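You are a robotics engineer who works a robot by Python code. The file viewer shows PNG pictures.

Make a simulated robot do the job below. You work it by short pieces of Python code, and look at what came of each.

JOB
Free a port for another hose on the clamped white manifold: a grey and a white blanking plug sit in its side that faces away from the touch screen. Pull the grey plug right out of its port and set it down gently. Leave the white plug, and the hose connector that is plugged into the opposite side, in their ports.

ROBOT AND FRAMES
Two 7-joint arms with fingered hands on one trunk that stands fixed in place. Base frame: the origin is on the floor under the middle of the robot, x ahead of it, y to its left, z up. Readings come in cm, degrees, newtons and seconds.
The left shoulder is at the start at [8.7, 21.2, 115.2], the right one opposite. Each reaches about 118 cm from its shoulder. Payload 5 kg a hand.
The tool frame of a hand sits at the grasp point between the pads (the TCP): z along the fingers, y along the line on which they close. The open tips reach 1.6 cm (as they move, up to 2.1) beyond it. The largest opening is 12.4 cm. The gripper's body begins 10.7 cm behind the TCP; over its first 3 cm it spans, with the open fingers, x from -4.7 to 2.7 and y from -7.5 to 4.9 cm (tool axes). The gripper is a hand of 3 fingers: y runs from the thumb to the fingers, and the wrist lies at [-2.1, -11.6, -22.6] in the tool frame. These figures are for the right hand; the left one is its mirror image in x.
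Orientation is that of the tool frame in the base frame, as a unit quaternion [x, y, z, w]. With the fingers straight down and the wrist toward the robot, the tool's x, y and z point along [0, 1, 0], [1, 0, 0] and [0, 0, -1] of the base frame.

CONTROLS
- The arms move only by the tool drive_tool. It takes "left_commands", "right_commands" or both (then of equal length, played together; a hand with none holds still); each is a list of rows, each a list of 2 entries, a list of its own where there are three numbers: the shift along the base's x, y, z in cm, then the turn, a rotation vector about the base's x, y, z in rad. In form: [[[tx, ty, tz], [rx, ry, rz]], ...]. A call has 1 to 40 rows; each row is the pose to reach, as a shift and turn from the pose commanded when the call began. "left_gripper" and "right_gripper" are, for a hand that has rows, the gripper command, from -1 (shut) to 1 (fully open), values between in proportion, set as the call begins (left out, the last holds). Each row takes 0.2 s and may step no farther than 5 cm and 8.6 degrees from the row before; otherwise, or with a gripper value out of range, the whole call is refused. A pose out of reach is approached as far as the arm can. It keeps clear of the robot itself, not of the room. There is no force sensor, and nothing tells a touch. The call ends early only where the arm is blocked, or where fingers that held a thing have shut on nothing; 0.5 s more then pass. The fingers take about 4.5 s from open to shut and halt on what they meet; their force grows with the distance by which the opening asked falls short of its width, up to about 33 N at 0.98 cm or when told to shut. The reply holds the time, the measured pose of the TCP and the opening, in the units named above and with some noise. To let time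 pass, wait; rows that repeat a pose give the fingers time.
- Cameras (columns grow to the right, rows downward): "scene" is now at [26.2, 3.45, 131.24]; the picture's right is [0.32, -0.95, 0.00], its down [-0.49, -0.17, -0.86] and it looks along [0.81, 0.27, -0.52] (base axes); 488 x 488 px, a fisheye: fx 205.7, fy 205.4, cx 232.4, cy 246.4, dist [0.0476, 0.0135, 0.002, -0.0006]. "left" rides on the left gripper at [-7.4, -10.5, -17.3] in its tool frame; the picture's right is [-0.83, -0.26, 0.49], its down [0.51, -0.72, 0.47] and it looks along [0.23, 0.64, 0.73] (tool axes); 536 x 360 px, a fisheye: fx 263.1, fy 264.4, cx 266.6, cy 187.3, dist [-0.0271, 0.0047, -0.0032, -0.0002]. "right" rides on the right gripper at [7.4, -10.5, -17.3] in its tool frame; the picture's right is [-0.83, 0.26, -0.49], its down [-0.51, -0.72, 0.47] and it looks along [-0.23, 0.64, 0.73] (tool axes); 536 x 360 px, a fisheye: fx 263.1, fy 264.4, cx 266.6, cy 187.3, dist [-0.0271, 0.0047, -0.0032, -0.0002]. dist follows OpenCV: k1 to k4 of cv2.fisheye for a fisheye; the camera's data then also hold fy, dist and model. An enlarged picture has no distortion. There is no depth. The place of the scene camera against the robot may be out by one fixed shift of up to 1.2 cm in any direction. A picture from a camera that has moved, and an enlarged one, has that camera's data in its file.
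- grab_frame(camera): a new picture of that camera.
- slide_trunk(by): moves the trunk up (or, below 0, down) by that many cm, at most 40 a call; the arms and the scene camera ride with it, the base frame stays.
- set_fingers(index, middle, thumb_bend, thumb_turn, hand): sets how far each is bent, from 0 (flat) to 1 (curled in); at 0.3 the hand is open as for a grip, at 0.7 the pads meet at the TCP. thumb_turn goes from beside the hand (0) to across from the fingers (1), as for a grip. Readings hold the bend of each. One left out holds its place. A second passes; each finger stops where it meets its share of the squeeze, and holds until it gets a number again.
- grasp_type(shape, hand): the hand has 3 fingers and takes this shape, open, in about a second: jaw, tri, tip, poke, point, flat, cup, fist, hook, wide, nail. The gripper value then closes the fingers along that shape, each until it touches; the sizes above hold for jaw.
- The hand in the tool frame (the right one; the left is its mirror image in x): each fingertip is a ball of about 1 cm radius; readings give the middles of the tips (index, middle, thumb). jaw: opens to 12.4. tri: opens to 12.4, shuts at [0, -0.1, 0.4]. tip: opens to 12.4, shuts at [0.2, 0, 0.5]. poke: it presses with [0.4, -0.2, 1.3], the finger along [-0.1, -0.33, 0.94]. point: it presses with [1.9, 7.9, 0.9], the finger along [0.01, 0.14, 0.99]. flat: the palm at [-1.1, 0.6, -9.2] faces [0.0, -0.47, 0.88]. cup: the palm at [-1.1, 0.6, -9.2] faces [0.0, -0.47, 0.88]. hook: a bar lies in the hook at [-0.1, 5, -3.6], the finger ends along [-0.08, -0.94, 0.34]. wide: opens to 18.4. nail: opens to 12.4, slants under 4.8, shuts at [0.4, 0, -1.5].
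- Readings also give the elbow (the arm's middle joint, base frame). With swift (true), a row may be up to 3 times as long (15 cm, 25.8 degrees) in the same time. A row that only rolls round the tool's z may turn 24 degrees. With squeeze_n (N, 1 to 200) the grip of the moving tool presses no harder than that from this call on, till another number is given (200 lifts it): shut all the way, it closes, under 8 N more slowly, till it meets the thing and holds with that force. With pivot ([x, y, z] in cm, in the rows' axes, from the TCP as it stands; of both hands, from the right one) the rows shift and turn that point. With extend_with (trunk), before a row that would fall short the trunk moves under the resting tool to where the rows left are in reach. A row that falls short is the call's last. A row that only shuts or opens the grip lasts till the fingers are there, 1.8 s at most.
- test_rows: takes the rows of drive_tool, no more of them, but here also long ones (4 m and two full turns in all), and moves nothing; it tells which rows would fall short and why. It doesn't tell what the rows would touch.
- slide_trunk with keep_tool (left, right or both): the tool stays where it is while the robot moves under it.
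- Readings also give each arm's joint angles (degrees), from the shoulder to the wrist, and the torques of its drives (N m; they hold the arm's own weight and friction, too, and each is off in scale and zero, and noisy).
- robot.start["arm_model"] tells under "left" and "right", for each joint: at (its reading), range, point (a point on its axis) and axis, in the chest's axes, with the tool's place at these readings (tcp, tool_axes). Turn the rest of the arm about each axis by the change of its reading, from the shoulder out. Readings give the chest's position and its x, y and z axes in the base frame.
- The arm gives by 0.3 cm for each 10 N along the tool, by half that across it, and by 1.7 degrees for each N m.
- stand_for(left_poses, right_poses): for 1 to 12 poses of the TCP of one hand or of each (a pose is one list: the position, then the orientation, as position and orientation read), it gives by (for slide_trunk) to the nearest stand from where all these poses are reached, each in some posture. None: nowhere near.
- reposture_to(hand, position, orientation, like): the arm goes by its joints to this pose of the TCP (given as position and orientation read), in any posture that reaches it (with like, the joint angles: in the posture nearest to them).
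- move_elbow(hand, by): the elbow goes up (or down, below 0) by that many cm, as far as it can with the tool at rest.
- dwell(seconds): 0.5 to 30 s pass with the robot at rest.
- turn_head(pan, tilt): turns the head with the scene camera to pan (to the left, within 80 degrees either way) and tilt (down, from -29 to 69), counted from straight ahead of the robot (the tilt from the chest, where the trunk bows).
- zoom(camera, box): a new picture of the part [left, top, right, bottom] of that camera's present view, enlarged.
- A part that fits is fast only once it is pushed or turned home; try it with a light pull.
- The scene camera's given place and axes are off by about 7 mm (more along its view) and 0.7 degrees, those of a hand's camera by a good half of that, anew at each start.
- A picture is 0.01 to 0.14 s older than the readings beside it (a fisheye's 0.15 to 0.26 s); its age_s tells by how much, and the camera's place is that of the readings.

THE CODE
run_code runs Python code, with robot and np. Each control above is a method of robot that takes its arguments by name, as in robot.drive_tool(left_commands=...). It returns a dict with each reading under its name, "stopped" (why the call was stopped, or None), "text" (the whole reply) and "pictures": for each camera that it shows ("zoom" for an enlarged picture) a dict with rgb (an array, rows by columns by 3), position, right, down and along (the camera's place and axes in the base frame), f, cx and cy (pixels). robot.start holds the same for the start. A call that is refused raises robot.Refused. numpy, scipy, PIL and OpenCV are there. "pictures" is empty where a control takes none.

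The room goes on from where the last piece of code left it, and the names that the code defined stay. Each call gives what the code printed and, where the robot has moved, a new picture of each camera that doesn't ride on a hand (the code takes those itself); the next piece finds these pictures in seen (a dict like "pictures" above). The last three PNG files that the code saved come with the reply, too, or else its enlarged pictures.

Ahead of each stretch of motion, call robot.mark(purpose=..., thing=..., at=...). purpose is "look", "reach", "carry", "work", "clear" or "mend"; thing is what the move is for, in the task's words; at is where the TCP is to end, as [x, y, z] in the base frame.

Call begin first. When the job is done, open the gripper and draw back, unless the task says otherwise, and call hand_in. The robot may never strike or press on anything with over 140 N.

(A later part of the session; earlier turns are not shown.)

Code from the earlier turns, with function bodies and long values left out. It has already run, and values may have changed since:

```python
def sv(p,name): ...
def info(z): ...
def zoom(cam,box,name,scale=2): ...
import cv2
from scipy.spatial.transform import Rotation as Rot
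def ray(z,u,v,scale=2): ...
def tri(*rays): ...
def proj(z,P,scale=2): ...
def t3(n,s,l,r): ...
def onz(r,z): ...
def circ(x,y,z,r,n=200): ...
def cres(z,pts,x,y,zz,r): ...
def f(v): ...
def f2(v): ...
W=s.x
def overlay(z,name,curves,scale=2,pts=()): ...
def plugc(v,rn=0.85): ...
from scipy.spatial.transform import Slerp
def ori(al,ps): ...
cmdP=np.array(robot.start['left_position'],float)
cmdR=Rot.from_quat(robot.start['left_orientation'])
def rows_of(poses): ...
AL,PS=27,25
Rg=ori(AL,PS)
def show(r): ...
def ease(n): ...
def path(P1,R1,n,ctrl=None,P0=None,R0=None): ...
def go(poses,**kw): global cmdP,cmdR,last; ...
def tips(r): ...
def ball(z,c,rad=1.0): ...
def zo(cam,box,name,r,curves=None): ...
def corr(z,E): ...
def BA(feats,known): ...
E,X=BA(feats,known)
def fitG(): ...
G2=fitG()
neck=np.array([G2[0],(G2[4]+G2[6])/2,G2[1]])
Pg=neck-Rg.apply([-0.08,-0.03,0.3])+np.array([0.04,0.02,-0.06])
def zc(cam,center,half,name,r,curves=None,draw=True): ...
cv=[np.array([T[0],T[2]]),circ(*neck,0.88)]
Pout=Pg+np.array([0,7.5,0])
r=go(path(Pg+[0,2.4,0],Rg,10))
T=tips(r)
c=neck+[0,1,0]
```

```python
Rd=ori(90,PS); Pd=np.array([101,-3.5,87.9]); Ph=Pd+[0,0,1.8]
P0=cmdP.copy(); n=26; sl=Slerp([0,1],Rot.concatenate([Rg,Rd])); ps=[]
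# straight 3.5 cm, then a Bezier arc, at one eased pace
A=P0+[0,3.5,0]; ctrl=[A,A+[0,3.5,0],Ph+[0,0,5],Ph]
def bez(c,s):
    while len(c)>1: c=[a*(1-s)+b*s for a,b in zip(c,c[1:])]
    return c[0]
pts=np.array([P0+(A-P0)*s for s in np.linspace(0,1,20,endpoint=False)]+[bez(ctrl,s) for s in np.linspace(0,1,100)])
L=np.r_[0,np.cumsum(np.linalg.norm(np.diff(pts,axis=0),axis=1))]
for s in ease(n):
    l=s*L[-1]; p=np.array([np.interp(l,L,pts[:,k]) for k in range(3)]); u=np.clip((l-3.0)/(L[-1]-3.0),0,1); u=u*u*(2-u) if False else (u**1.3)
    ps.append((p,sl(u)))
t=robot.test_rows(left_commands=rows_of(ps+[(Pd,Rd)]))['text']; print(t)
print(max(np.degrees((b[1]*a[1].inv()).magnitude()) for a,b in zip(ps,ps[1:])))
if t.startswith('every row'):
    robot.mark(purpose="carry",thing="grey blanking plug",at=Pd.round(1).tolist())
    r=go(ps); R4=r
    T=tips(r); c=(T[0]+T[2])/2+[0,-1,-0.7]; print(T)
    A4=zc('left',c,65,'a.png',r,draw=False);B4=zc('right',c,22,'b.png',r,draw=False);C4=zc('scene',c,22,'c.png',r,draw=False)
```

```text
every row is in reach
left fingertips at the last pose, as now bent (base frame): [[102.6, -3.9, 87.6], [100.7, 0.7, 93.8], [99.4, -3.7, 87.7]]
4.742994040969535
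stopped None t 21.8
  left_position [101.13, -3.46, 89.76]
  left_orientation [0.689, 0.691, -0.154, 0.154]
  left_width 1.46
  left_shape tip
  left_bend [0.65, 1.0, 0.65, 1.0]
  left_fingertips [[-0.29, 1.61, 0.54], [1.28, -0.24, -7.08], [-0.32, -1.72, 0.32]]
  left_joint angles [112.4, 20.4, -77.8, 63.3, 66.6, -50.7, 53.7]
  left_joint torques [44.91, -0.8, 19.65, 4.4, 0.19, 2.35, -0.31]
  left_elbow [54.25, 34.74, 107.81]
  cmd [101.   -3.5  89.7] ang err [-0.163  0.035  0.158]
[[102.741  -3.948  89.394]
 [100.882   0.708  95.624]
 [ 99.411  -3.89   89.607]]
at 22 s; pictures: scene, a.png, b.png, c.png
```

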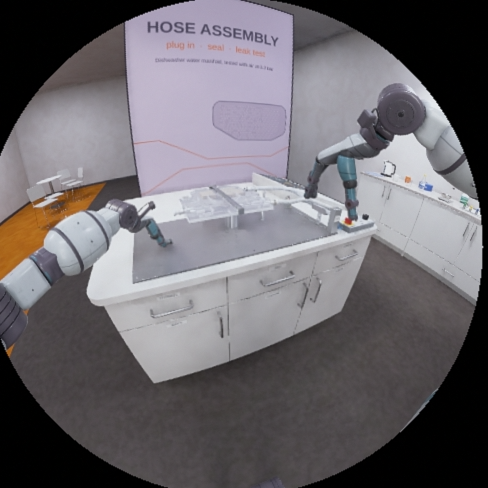

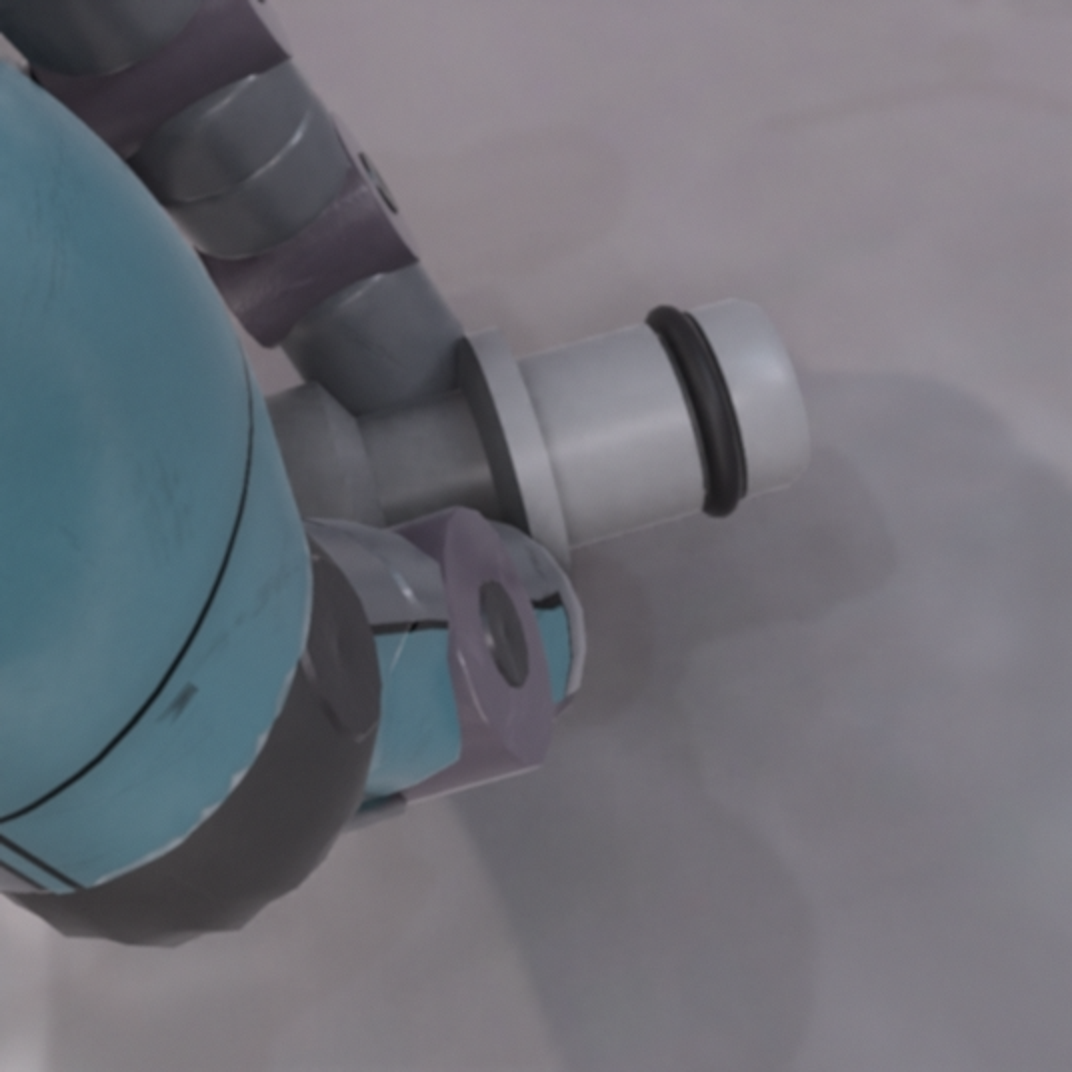

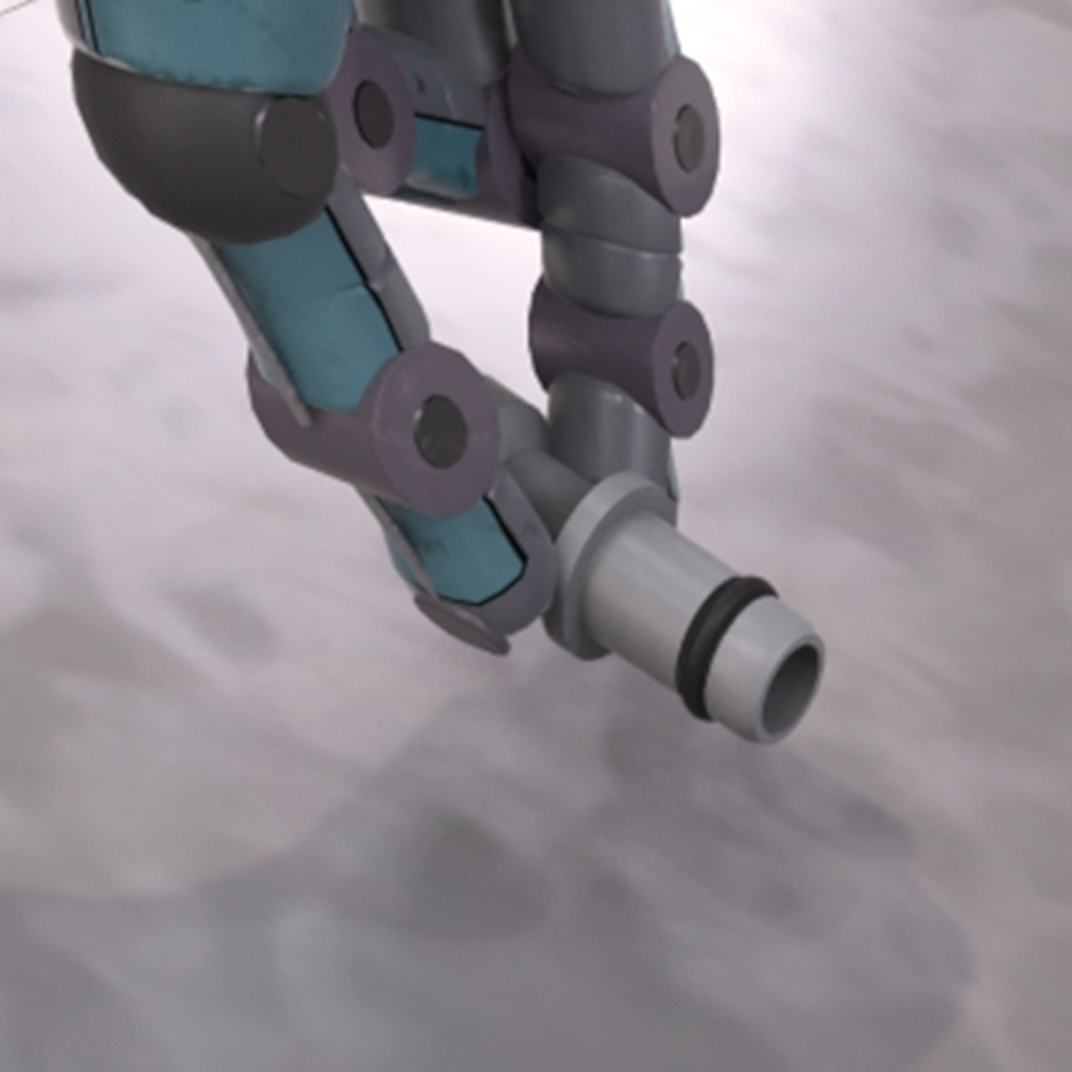

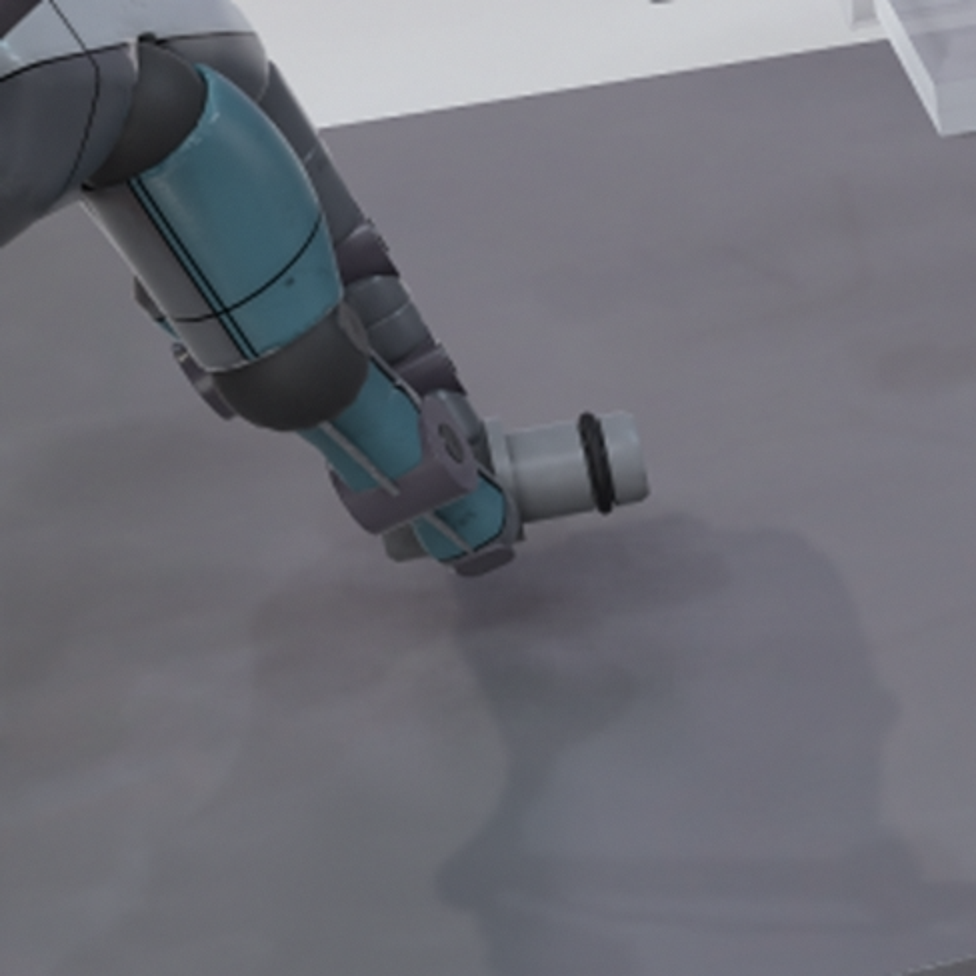

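```python
a,b,c_=corr(A4,E),corr(B4,E),corr(C4,E)
print('oring',tri(ray(a,697,411),ray(b,727,647),ray(c_,597,463)))
print('end',tri(ray(a,788,390),ray(b,793,690),ray(c_,641,456)))
print('flange',tri(ray(a,522,447),ray(b,610,567),ray(c_,505,480)))
```

```text
oring (array([100.948,  -6.886,  89.525]), [0.09, 0.09, 0.11])
end (array([100.936,  -7.925,  89.499]), [0.09, 0.1, 0.13])
flange (array([101.152,  -4.879,  89.432]), [0.14, 0.1, 0.11])
at 22 s; pictures: none, as the robot has not moved
```

```python
Pd=cmdP+[0,0,-2.0]
robot.mark(purpose="carry",thing="grey blanking plug",at=Pd.round(1).tolist())
r=go(path(Pd,Rd,8))
T=tips(r); c=(T[0]+T[2])/2+[0,-1,-0.3]; print(T)
A5=zc('left',c,65,'a.png',r,draw=False);B5=zc('right',c,22,'b.png',r,draw=False);C5=zc('scene',c,22,'c.png',r,draw=False)
```

```text
stopped None t 23.6
  left_position [101.09, -3.6, 87.87]
  left_orientation [0.689, 0.691, -0.154, 0.155]
  left_width 1.46
  left_shape tip
  left_bend [0.65, 1.0, 0.65, 1.0]
  left_fingertips [[-0.29, 1.61, 0.54], [1.28, -0.24, -7.08], [-0.32, -1.72, 0.32]]
  left_joint angles [111.0, 20.3, -77.8, 63.0, 65.7, -49.5, 53.7]
  left_joint torques [43.69, -1.54, 18.52, 4.1, -0.1, 2.05, -0.29]
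  left_elbow [53.84, 34.71, 106.69]
  cmd [101.   -3.5  87.7] ang err [-0.242 -0.044  0.176]
[[102.702  -4.088  87.506]
 [100.833   0.576  93.728]
 [ 99.371  -4.031  87.716]]
at 24 s; pictures: scene, a.png, b.png, c.png
```

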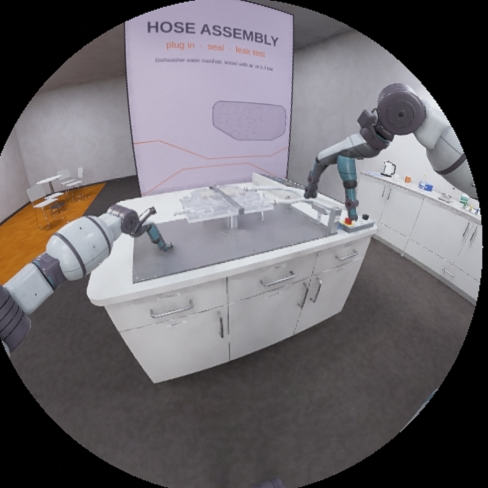

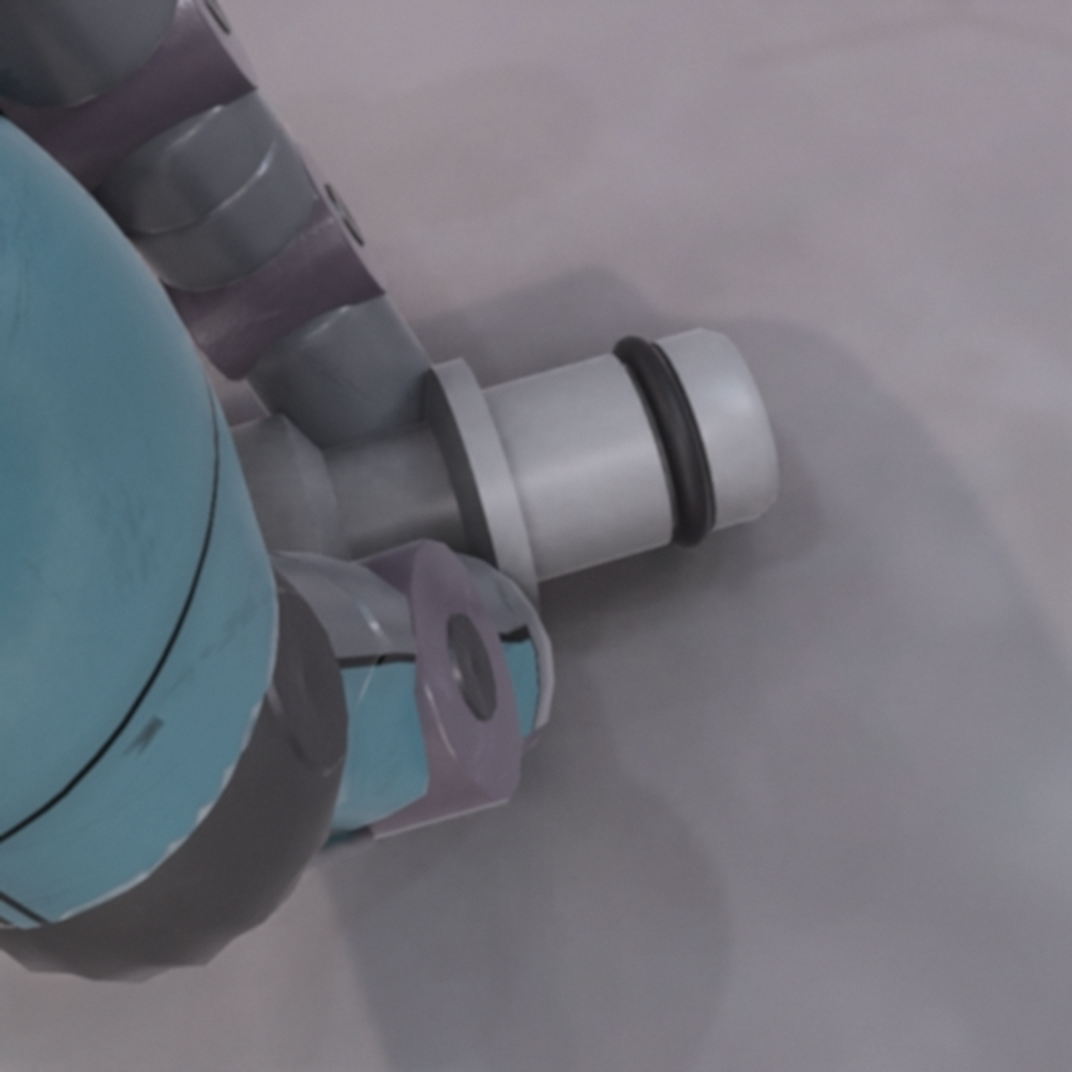

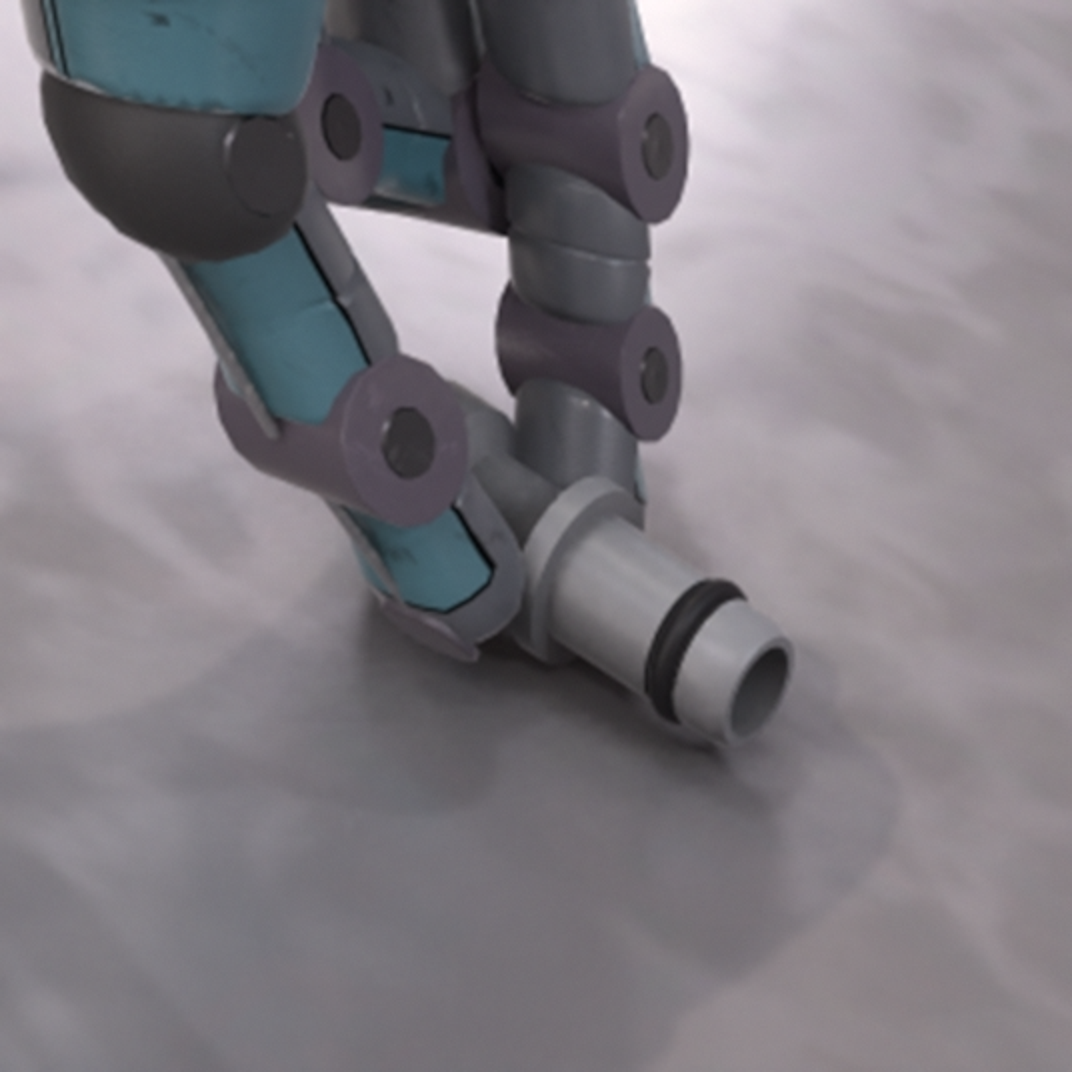

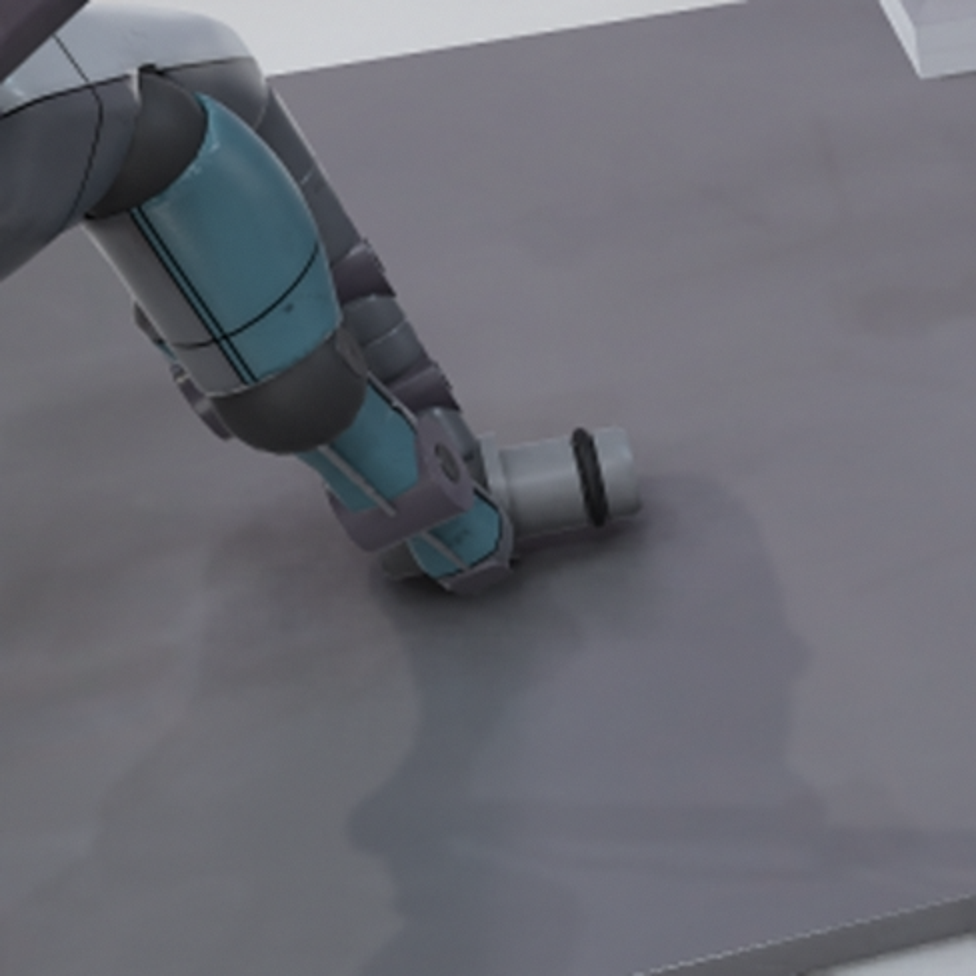

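```python
r=go([(cmdP+[0,0,-0.2],Rd)])
Pend=cmdP+np.array([-14,9,20])
robot.mark(purpose="clear",thing="grey blanking plug",at=Pend.round(1).tolist())
r=go([(cmdP,Rd)],left_gripper=-0.15)
A6=zc('left',c,65,'a.png',r,draw=False);B6=zc('right',c,22,'b.png',r,draw=False)
```

```text
stopped None t 24.3
  left_position [100.93, -3.41, 87.9]
  left_orientation [0.689, 0.691, -0.154, 0.155]
  left_width 1.55
  left_shape tip
  left_bend [0.65, 1.0, 0.65, 1.0]
  left_fingertips [[-0.29, 1.61, 0.54], [1.28, -0.24, -7.08], [-0.41, -1.74, 0.27]]
  left_joint angles [110.9, 20.4, -77.7, 63.0, 65.7, -49.4, 53.6]
  left_joint torques [42.73, -1.81, 17.14, 4.38, 0.02, 1.79, -0.45]
  left_elbow [53.97, 34.62, 106.25]
  cmd [101.   -3.5  87.5] ang err [-0.242 -0.044  0.176]
stopped None t 26.2
  left_position [100.95, -3.45, 87.72]
  left_orientation [0.689, 0.691, -0.155, 0.153]
  left_width 5.32
  left_shape tip
  left_bend [0.52, 0.93, 0.52, 1.0]
  left_fingertips [[-0.03, 3.5, 0.53], [1.29, -0.5, -5.69], [0.03, -3.75, 0.47]]
  left_joint angles [110.9, 20.3, -77.7, 62.8, 65.8, -49.5, 53.5]
  left_joint torques [44.06, -1.37, 17.44, 5.19, -0.1, 2.01, -0.24]
  left_elbow [53.8, 34.52, 106.82]
  cmd [101.   -3.5  87.5] ang err [-0.163  0.193  0.123]
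at 26 s; pictures: scene, a.png, b.png
```

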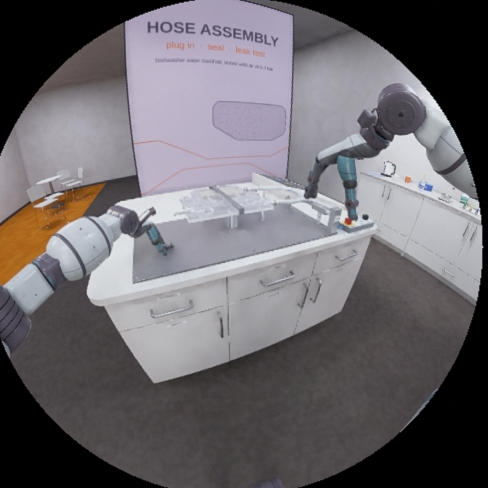

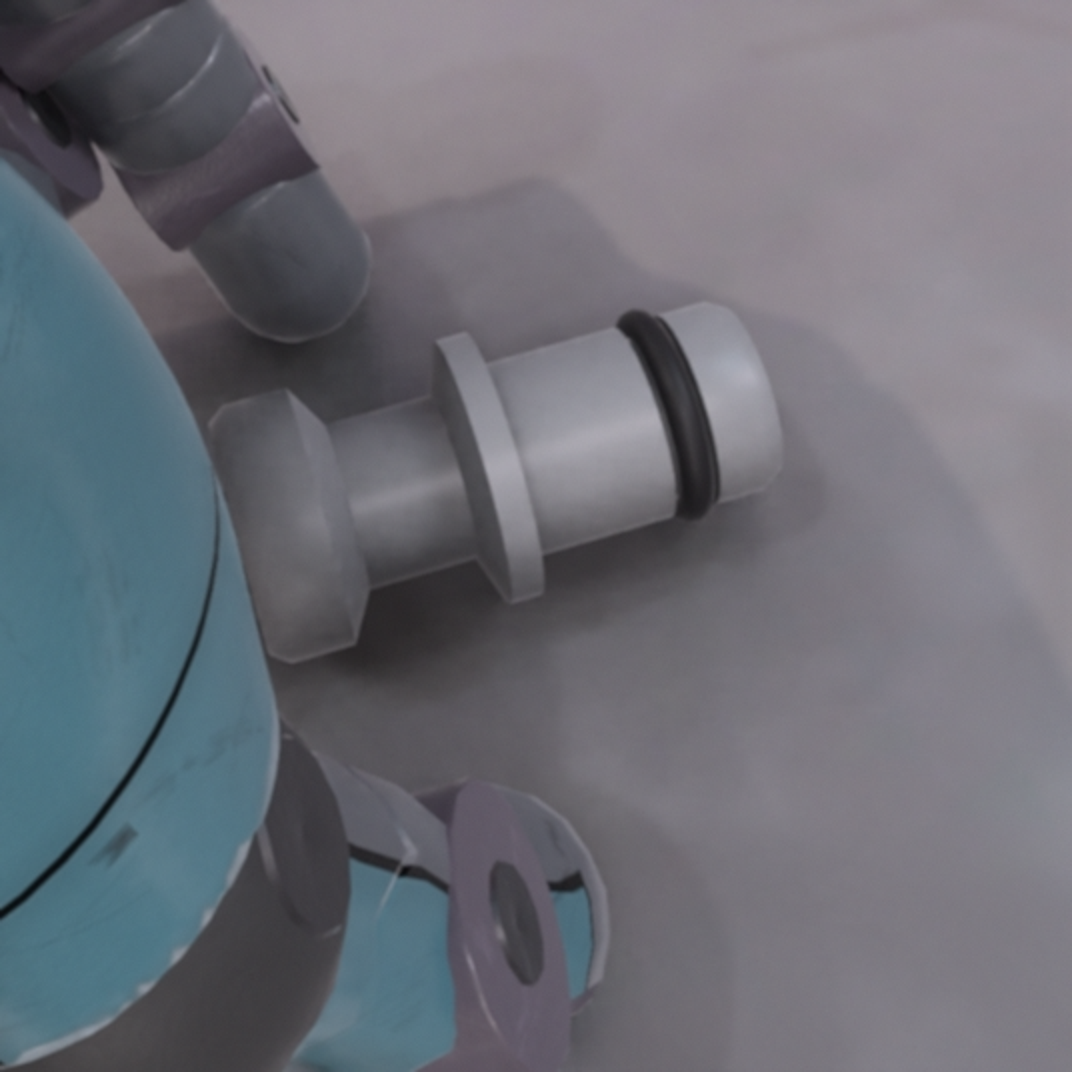

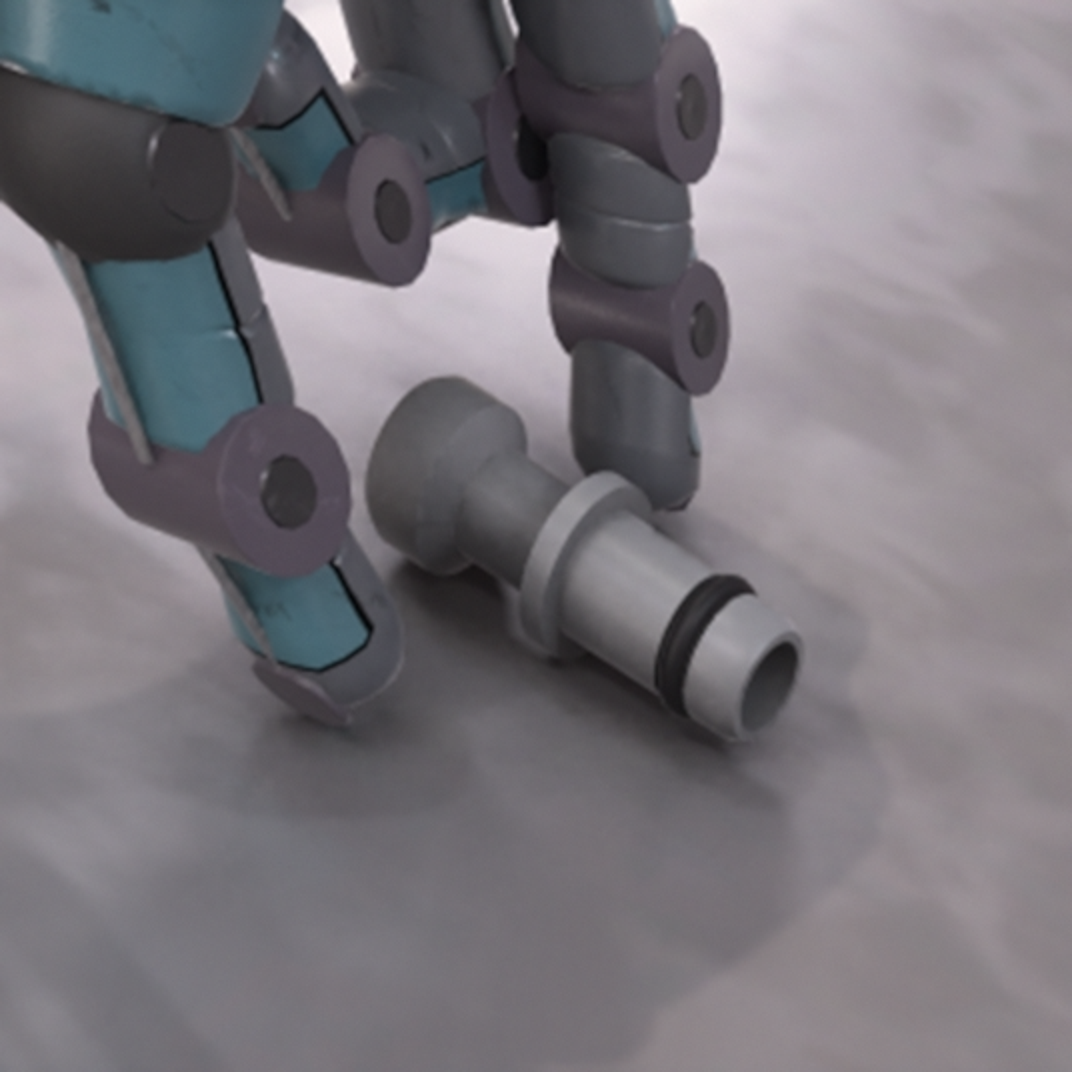

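```python
ps=path(Pend,Rd,14,ctrl=[cmdP+[0,3,13]])
t=robot.test_rows(left_commands=rows_of(ps))['text']; print(t)
if t.startswith('every row'):
    r=go(ps,left_gripper=1)
    z=robot.zoom(camera="right",box=[178,25,218,60])['pictures']['zoom']; overlay(z,'a.png',plugc(W)[:6])
    zoom("scene",[135,180,225,270],'b.png'); zoom("scene",[225,160,325,240],'c.png')
```

```text
every row is in reach
left fingertips at the last pose, as now bent (base frame): [[90.5, 5.3, 107.1], [86.5, 9.1, 112.2], [83.2, 5.3, 107.2]]
stopped None t 29.4
  left_position [87.0, 5.54, 107.63]
  left_orientation [0.69, 0.691, -0.153, 0.154]
  left_width 11.73
  left_shape tip
  left_bend [0.3, 0.93, 0.3, 0.97]
  left_fingertips [[0.03, 7.08, 0.3], [1.19, -0.44, -5.7], [-0.02, -7.19, 0.19]]
  left_joint angles [121.2, 40.0, -73.4, 94.4, 71.3, -65.9, 64.3]
  left_joint torques [38.22, -1.1, 22.39, 1.86, -0.23, 2.01, -0.38]
  left_elbow [47.87, 49.59, 115.2]
  cmd [ 87.    5.5 107.5] ang err [-0.066 -0.062  0.097]
{'position': [25.99, -4.01, 131.25], 'right': [-0.3738, -0.9275, 0.0], 'down': [-0.4787, 0.1929, -0.8565], 'along': [0.7945, -0.3202, -0.5161], 'f': 1004.1, 'cx': 524.1, 'cy': 361.1, 'age_s': 0.165} (488, 488, 3)
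{'position': [25.98, -4.01, 131.26], 'right': [-0.3738, -0.9275, 0.0], 'down': [-0.4786, 0.1929, -0.8566], 'along': [0.7945, -0.3202, -0.516], 'f': 899.5, 'cx': 33.9, 'cy': 470.0, 'age_s': 0.197} (488, 488, 3)
at 30 s; pictures: scene, a.png, b.png, c.png
```

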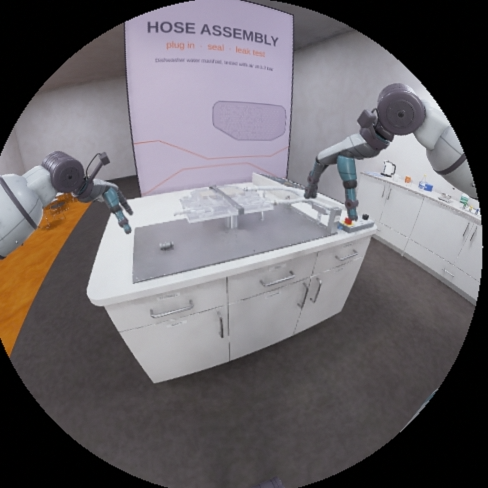

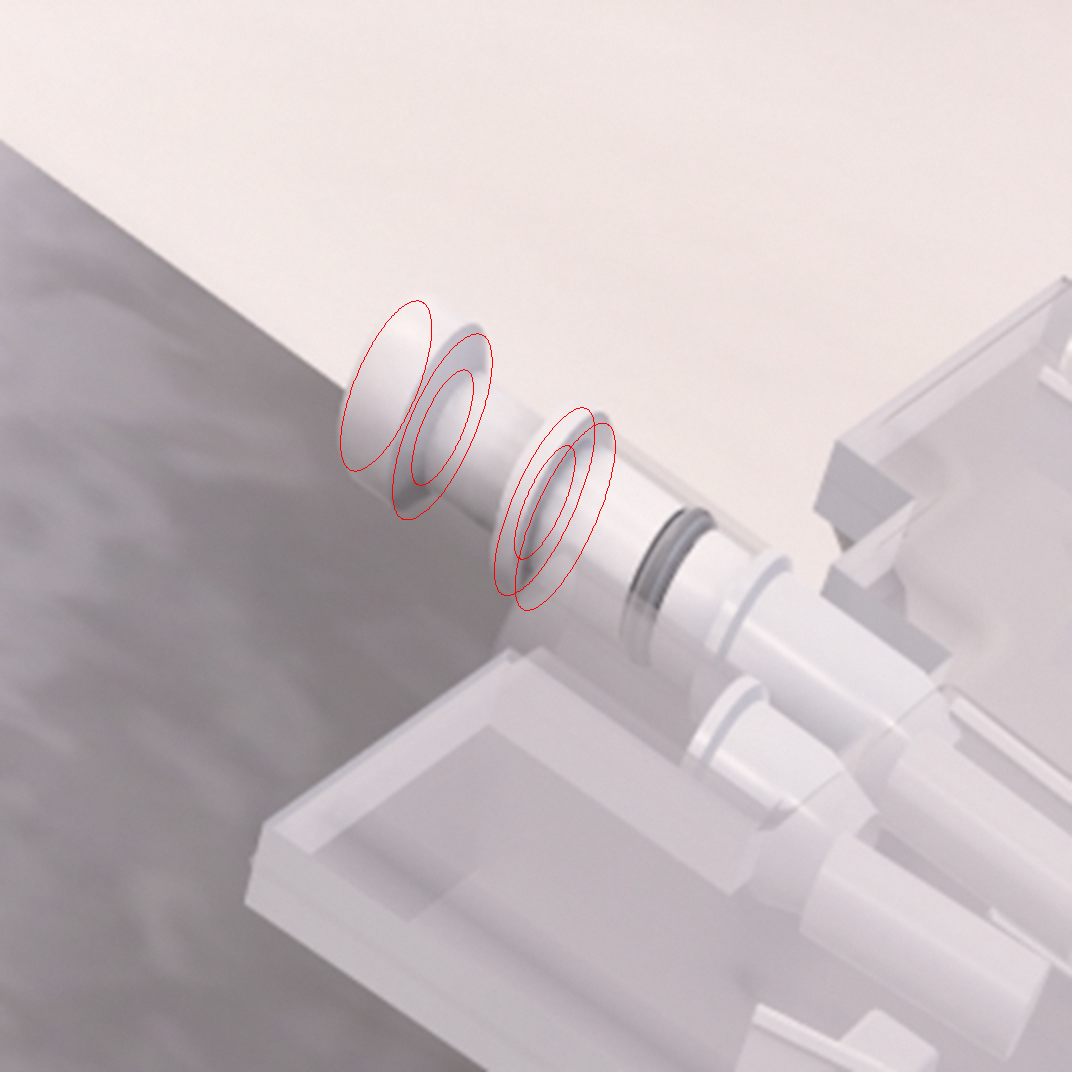

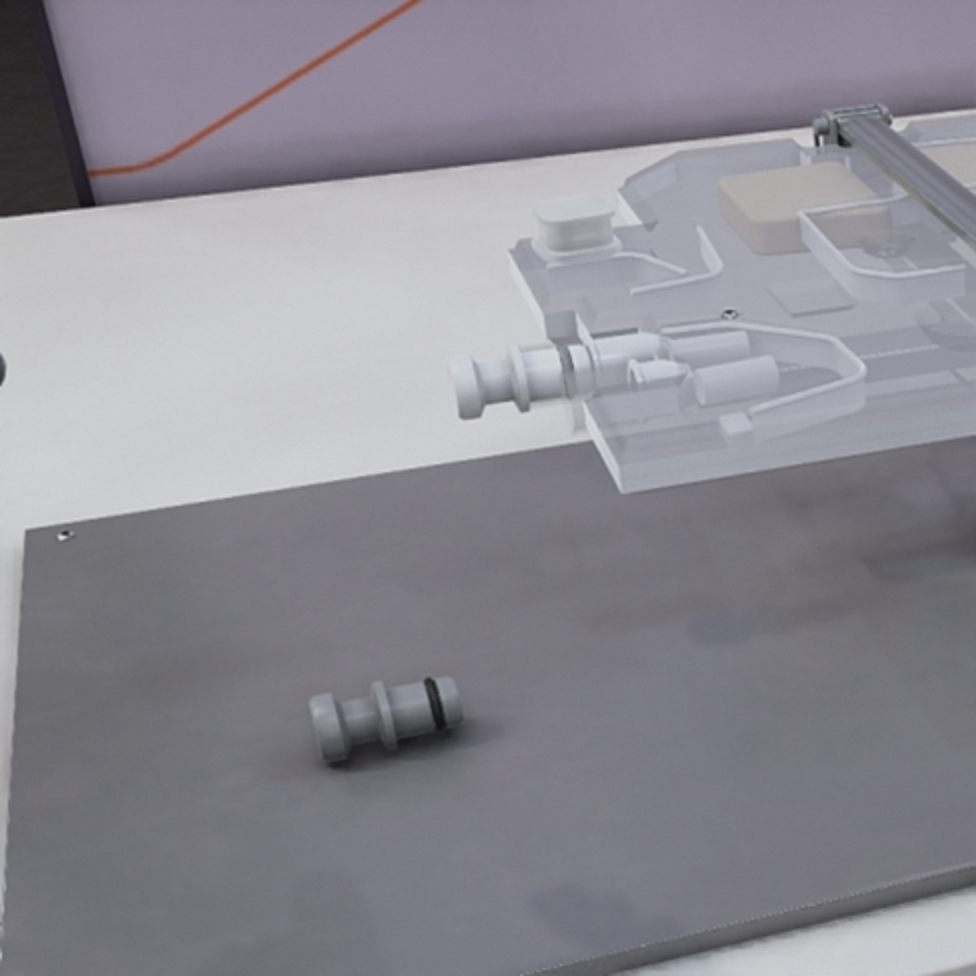

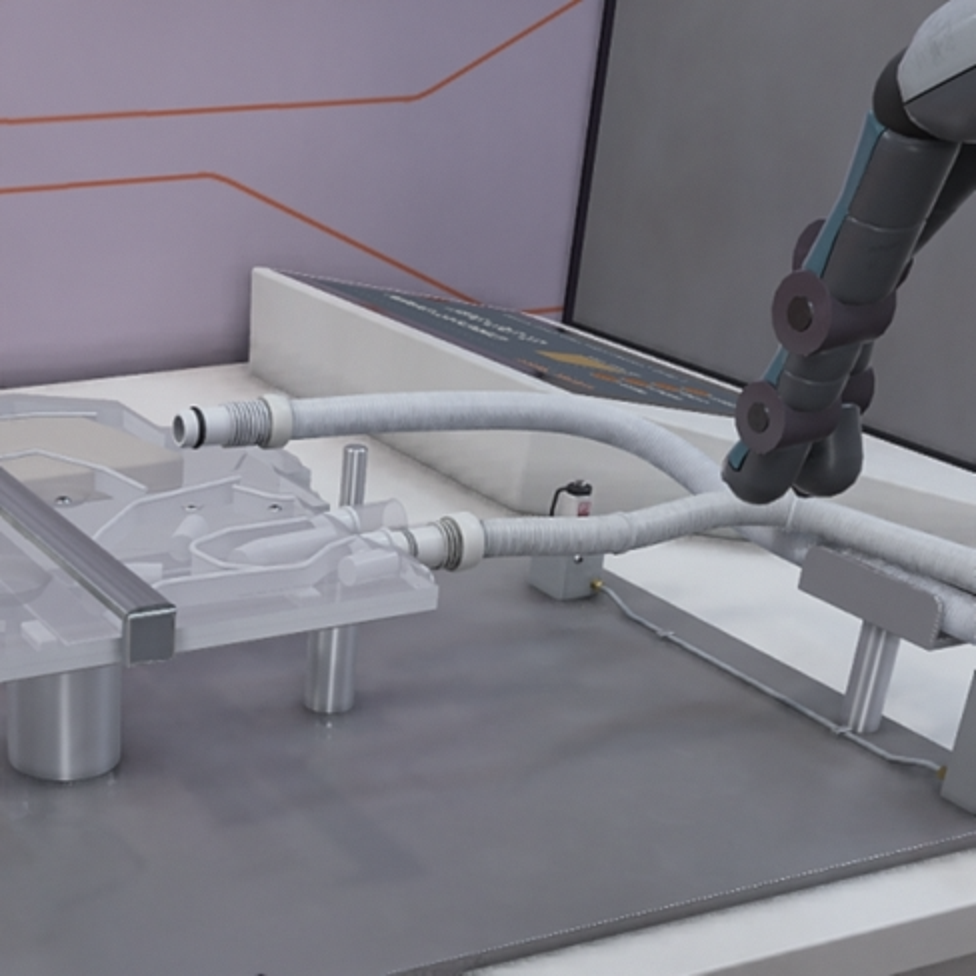

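```python
import time
def oring():
    z=zc('right',np.array([101,-5,87.5]),22,'a.png',r,draw=False); g=np.asarray(z['rgb']).astype(float).mean(2); g=cv2.GaussianBlur(g,(0,0),1.5)
    return z,g
z1,g1=oring(); time.sleep(2); z2,g2=oring()
print(cv2.phaseCorrelate(g1[150:400,150:430],g2[150:400,150:430]))
print(proj(corr(z2,E),onz(ray(corr(B6,E),771,688),87.5)))
```

```text
((0.020658541952599307, -0.01976797334734215), 0.9830174513911815)
[[774.35 707.7 ]]
at 35 s; pictures: a.png
```

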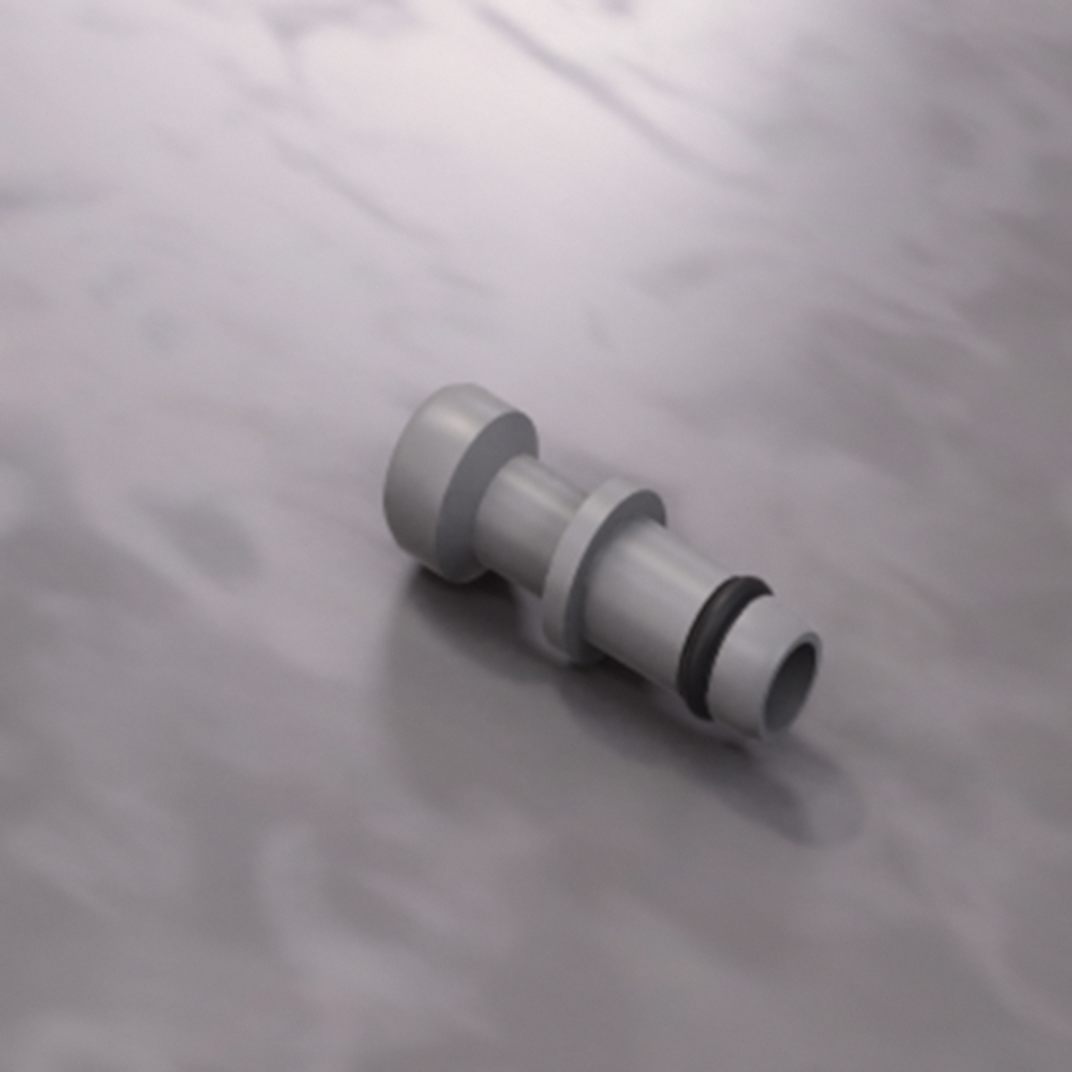

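Request:
hand_in()

```text
Handed in.
```

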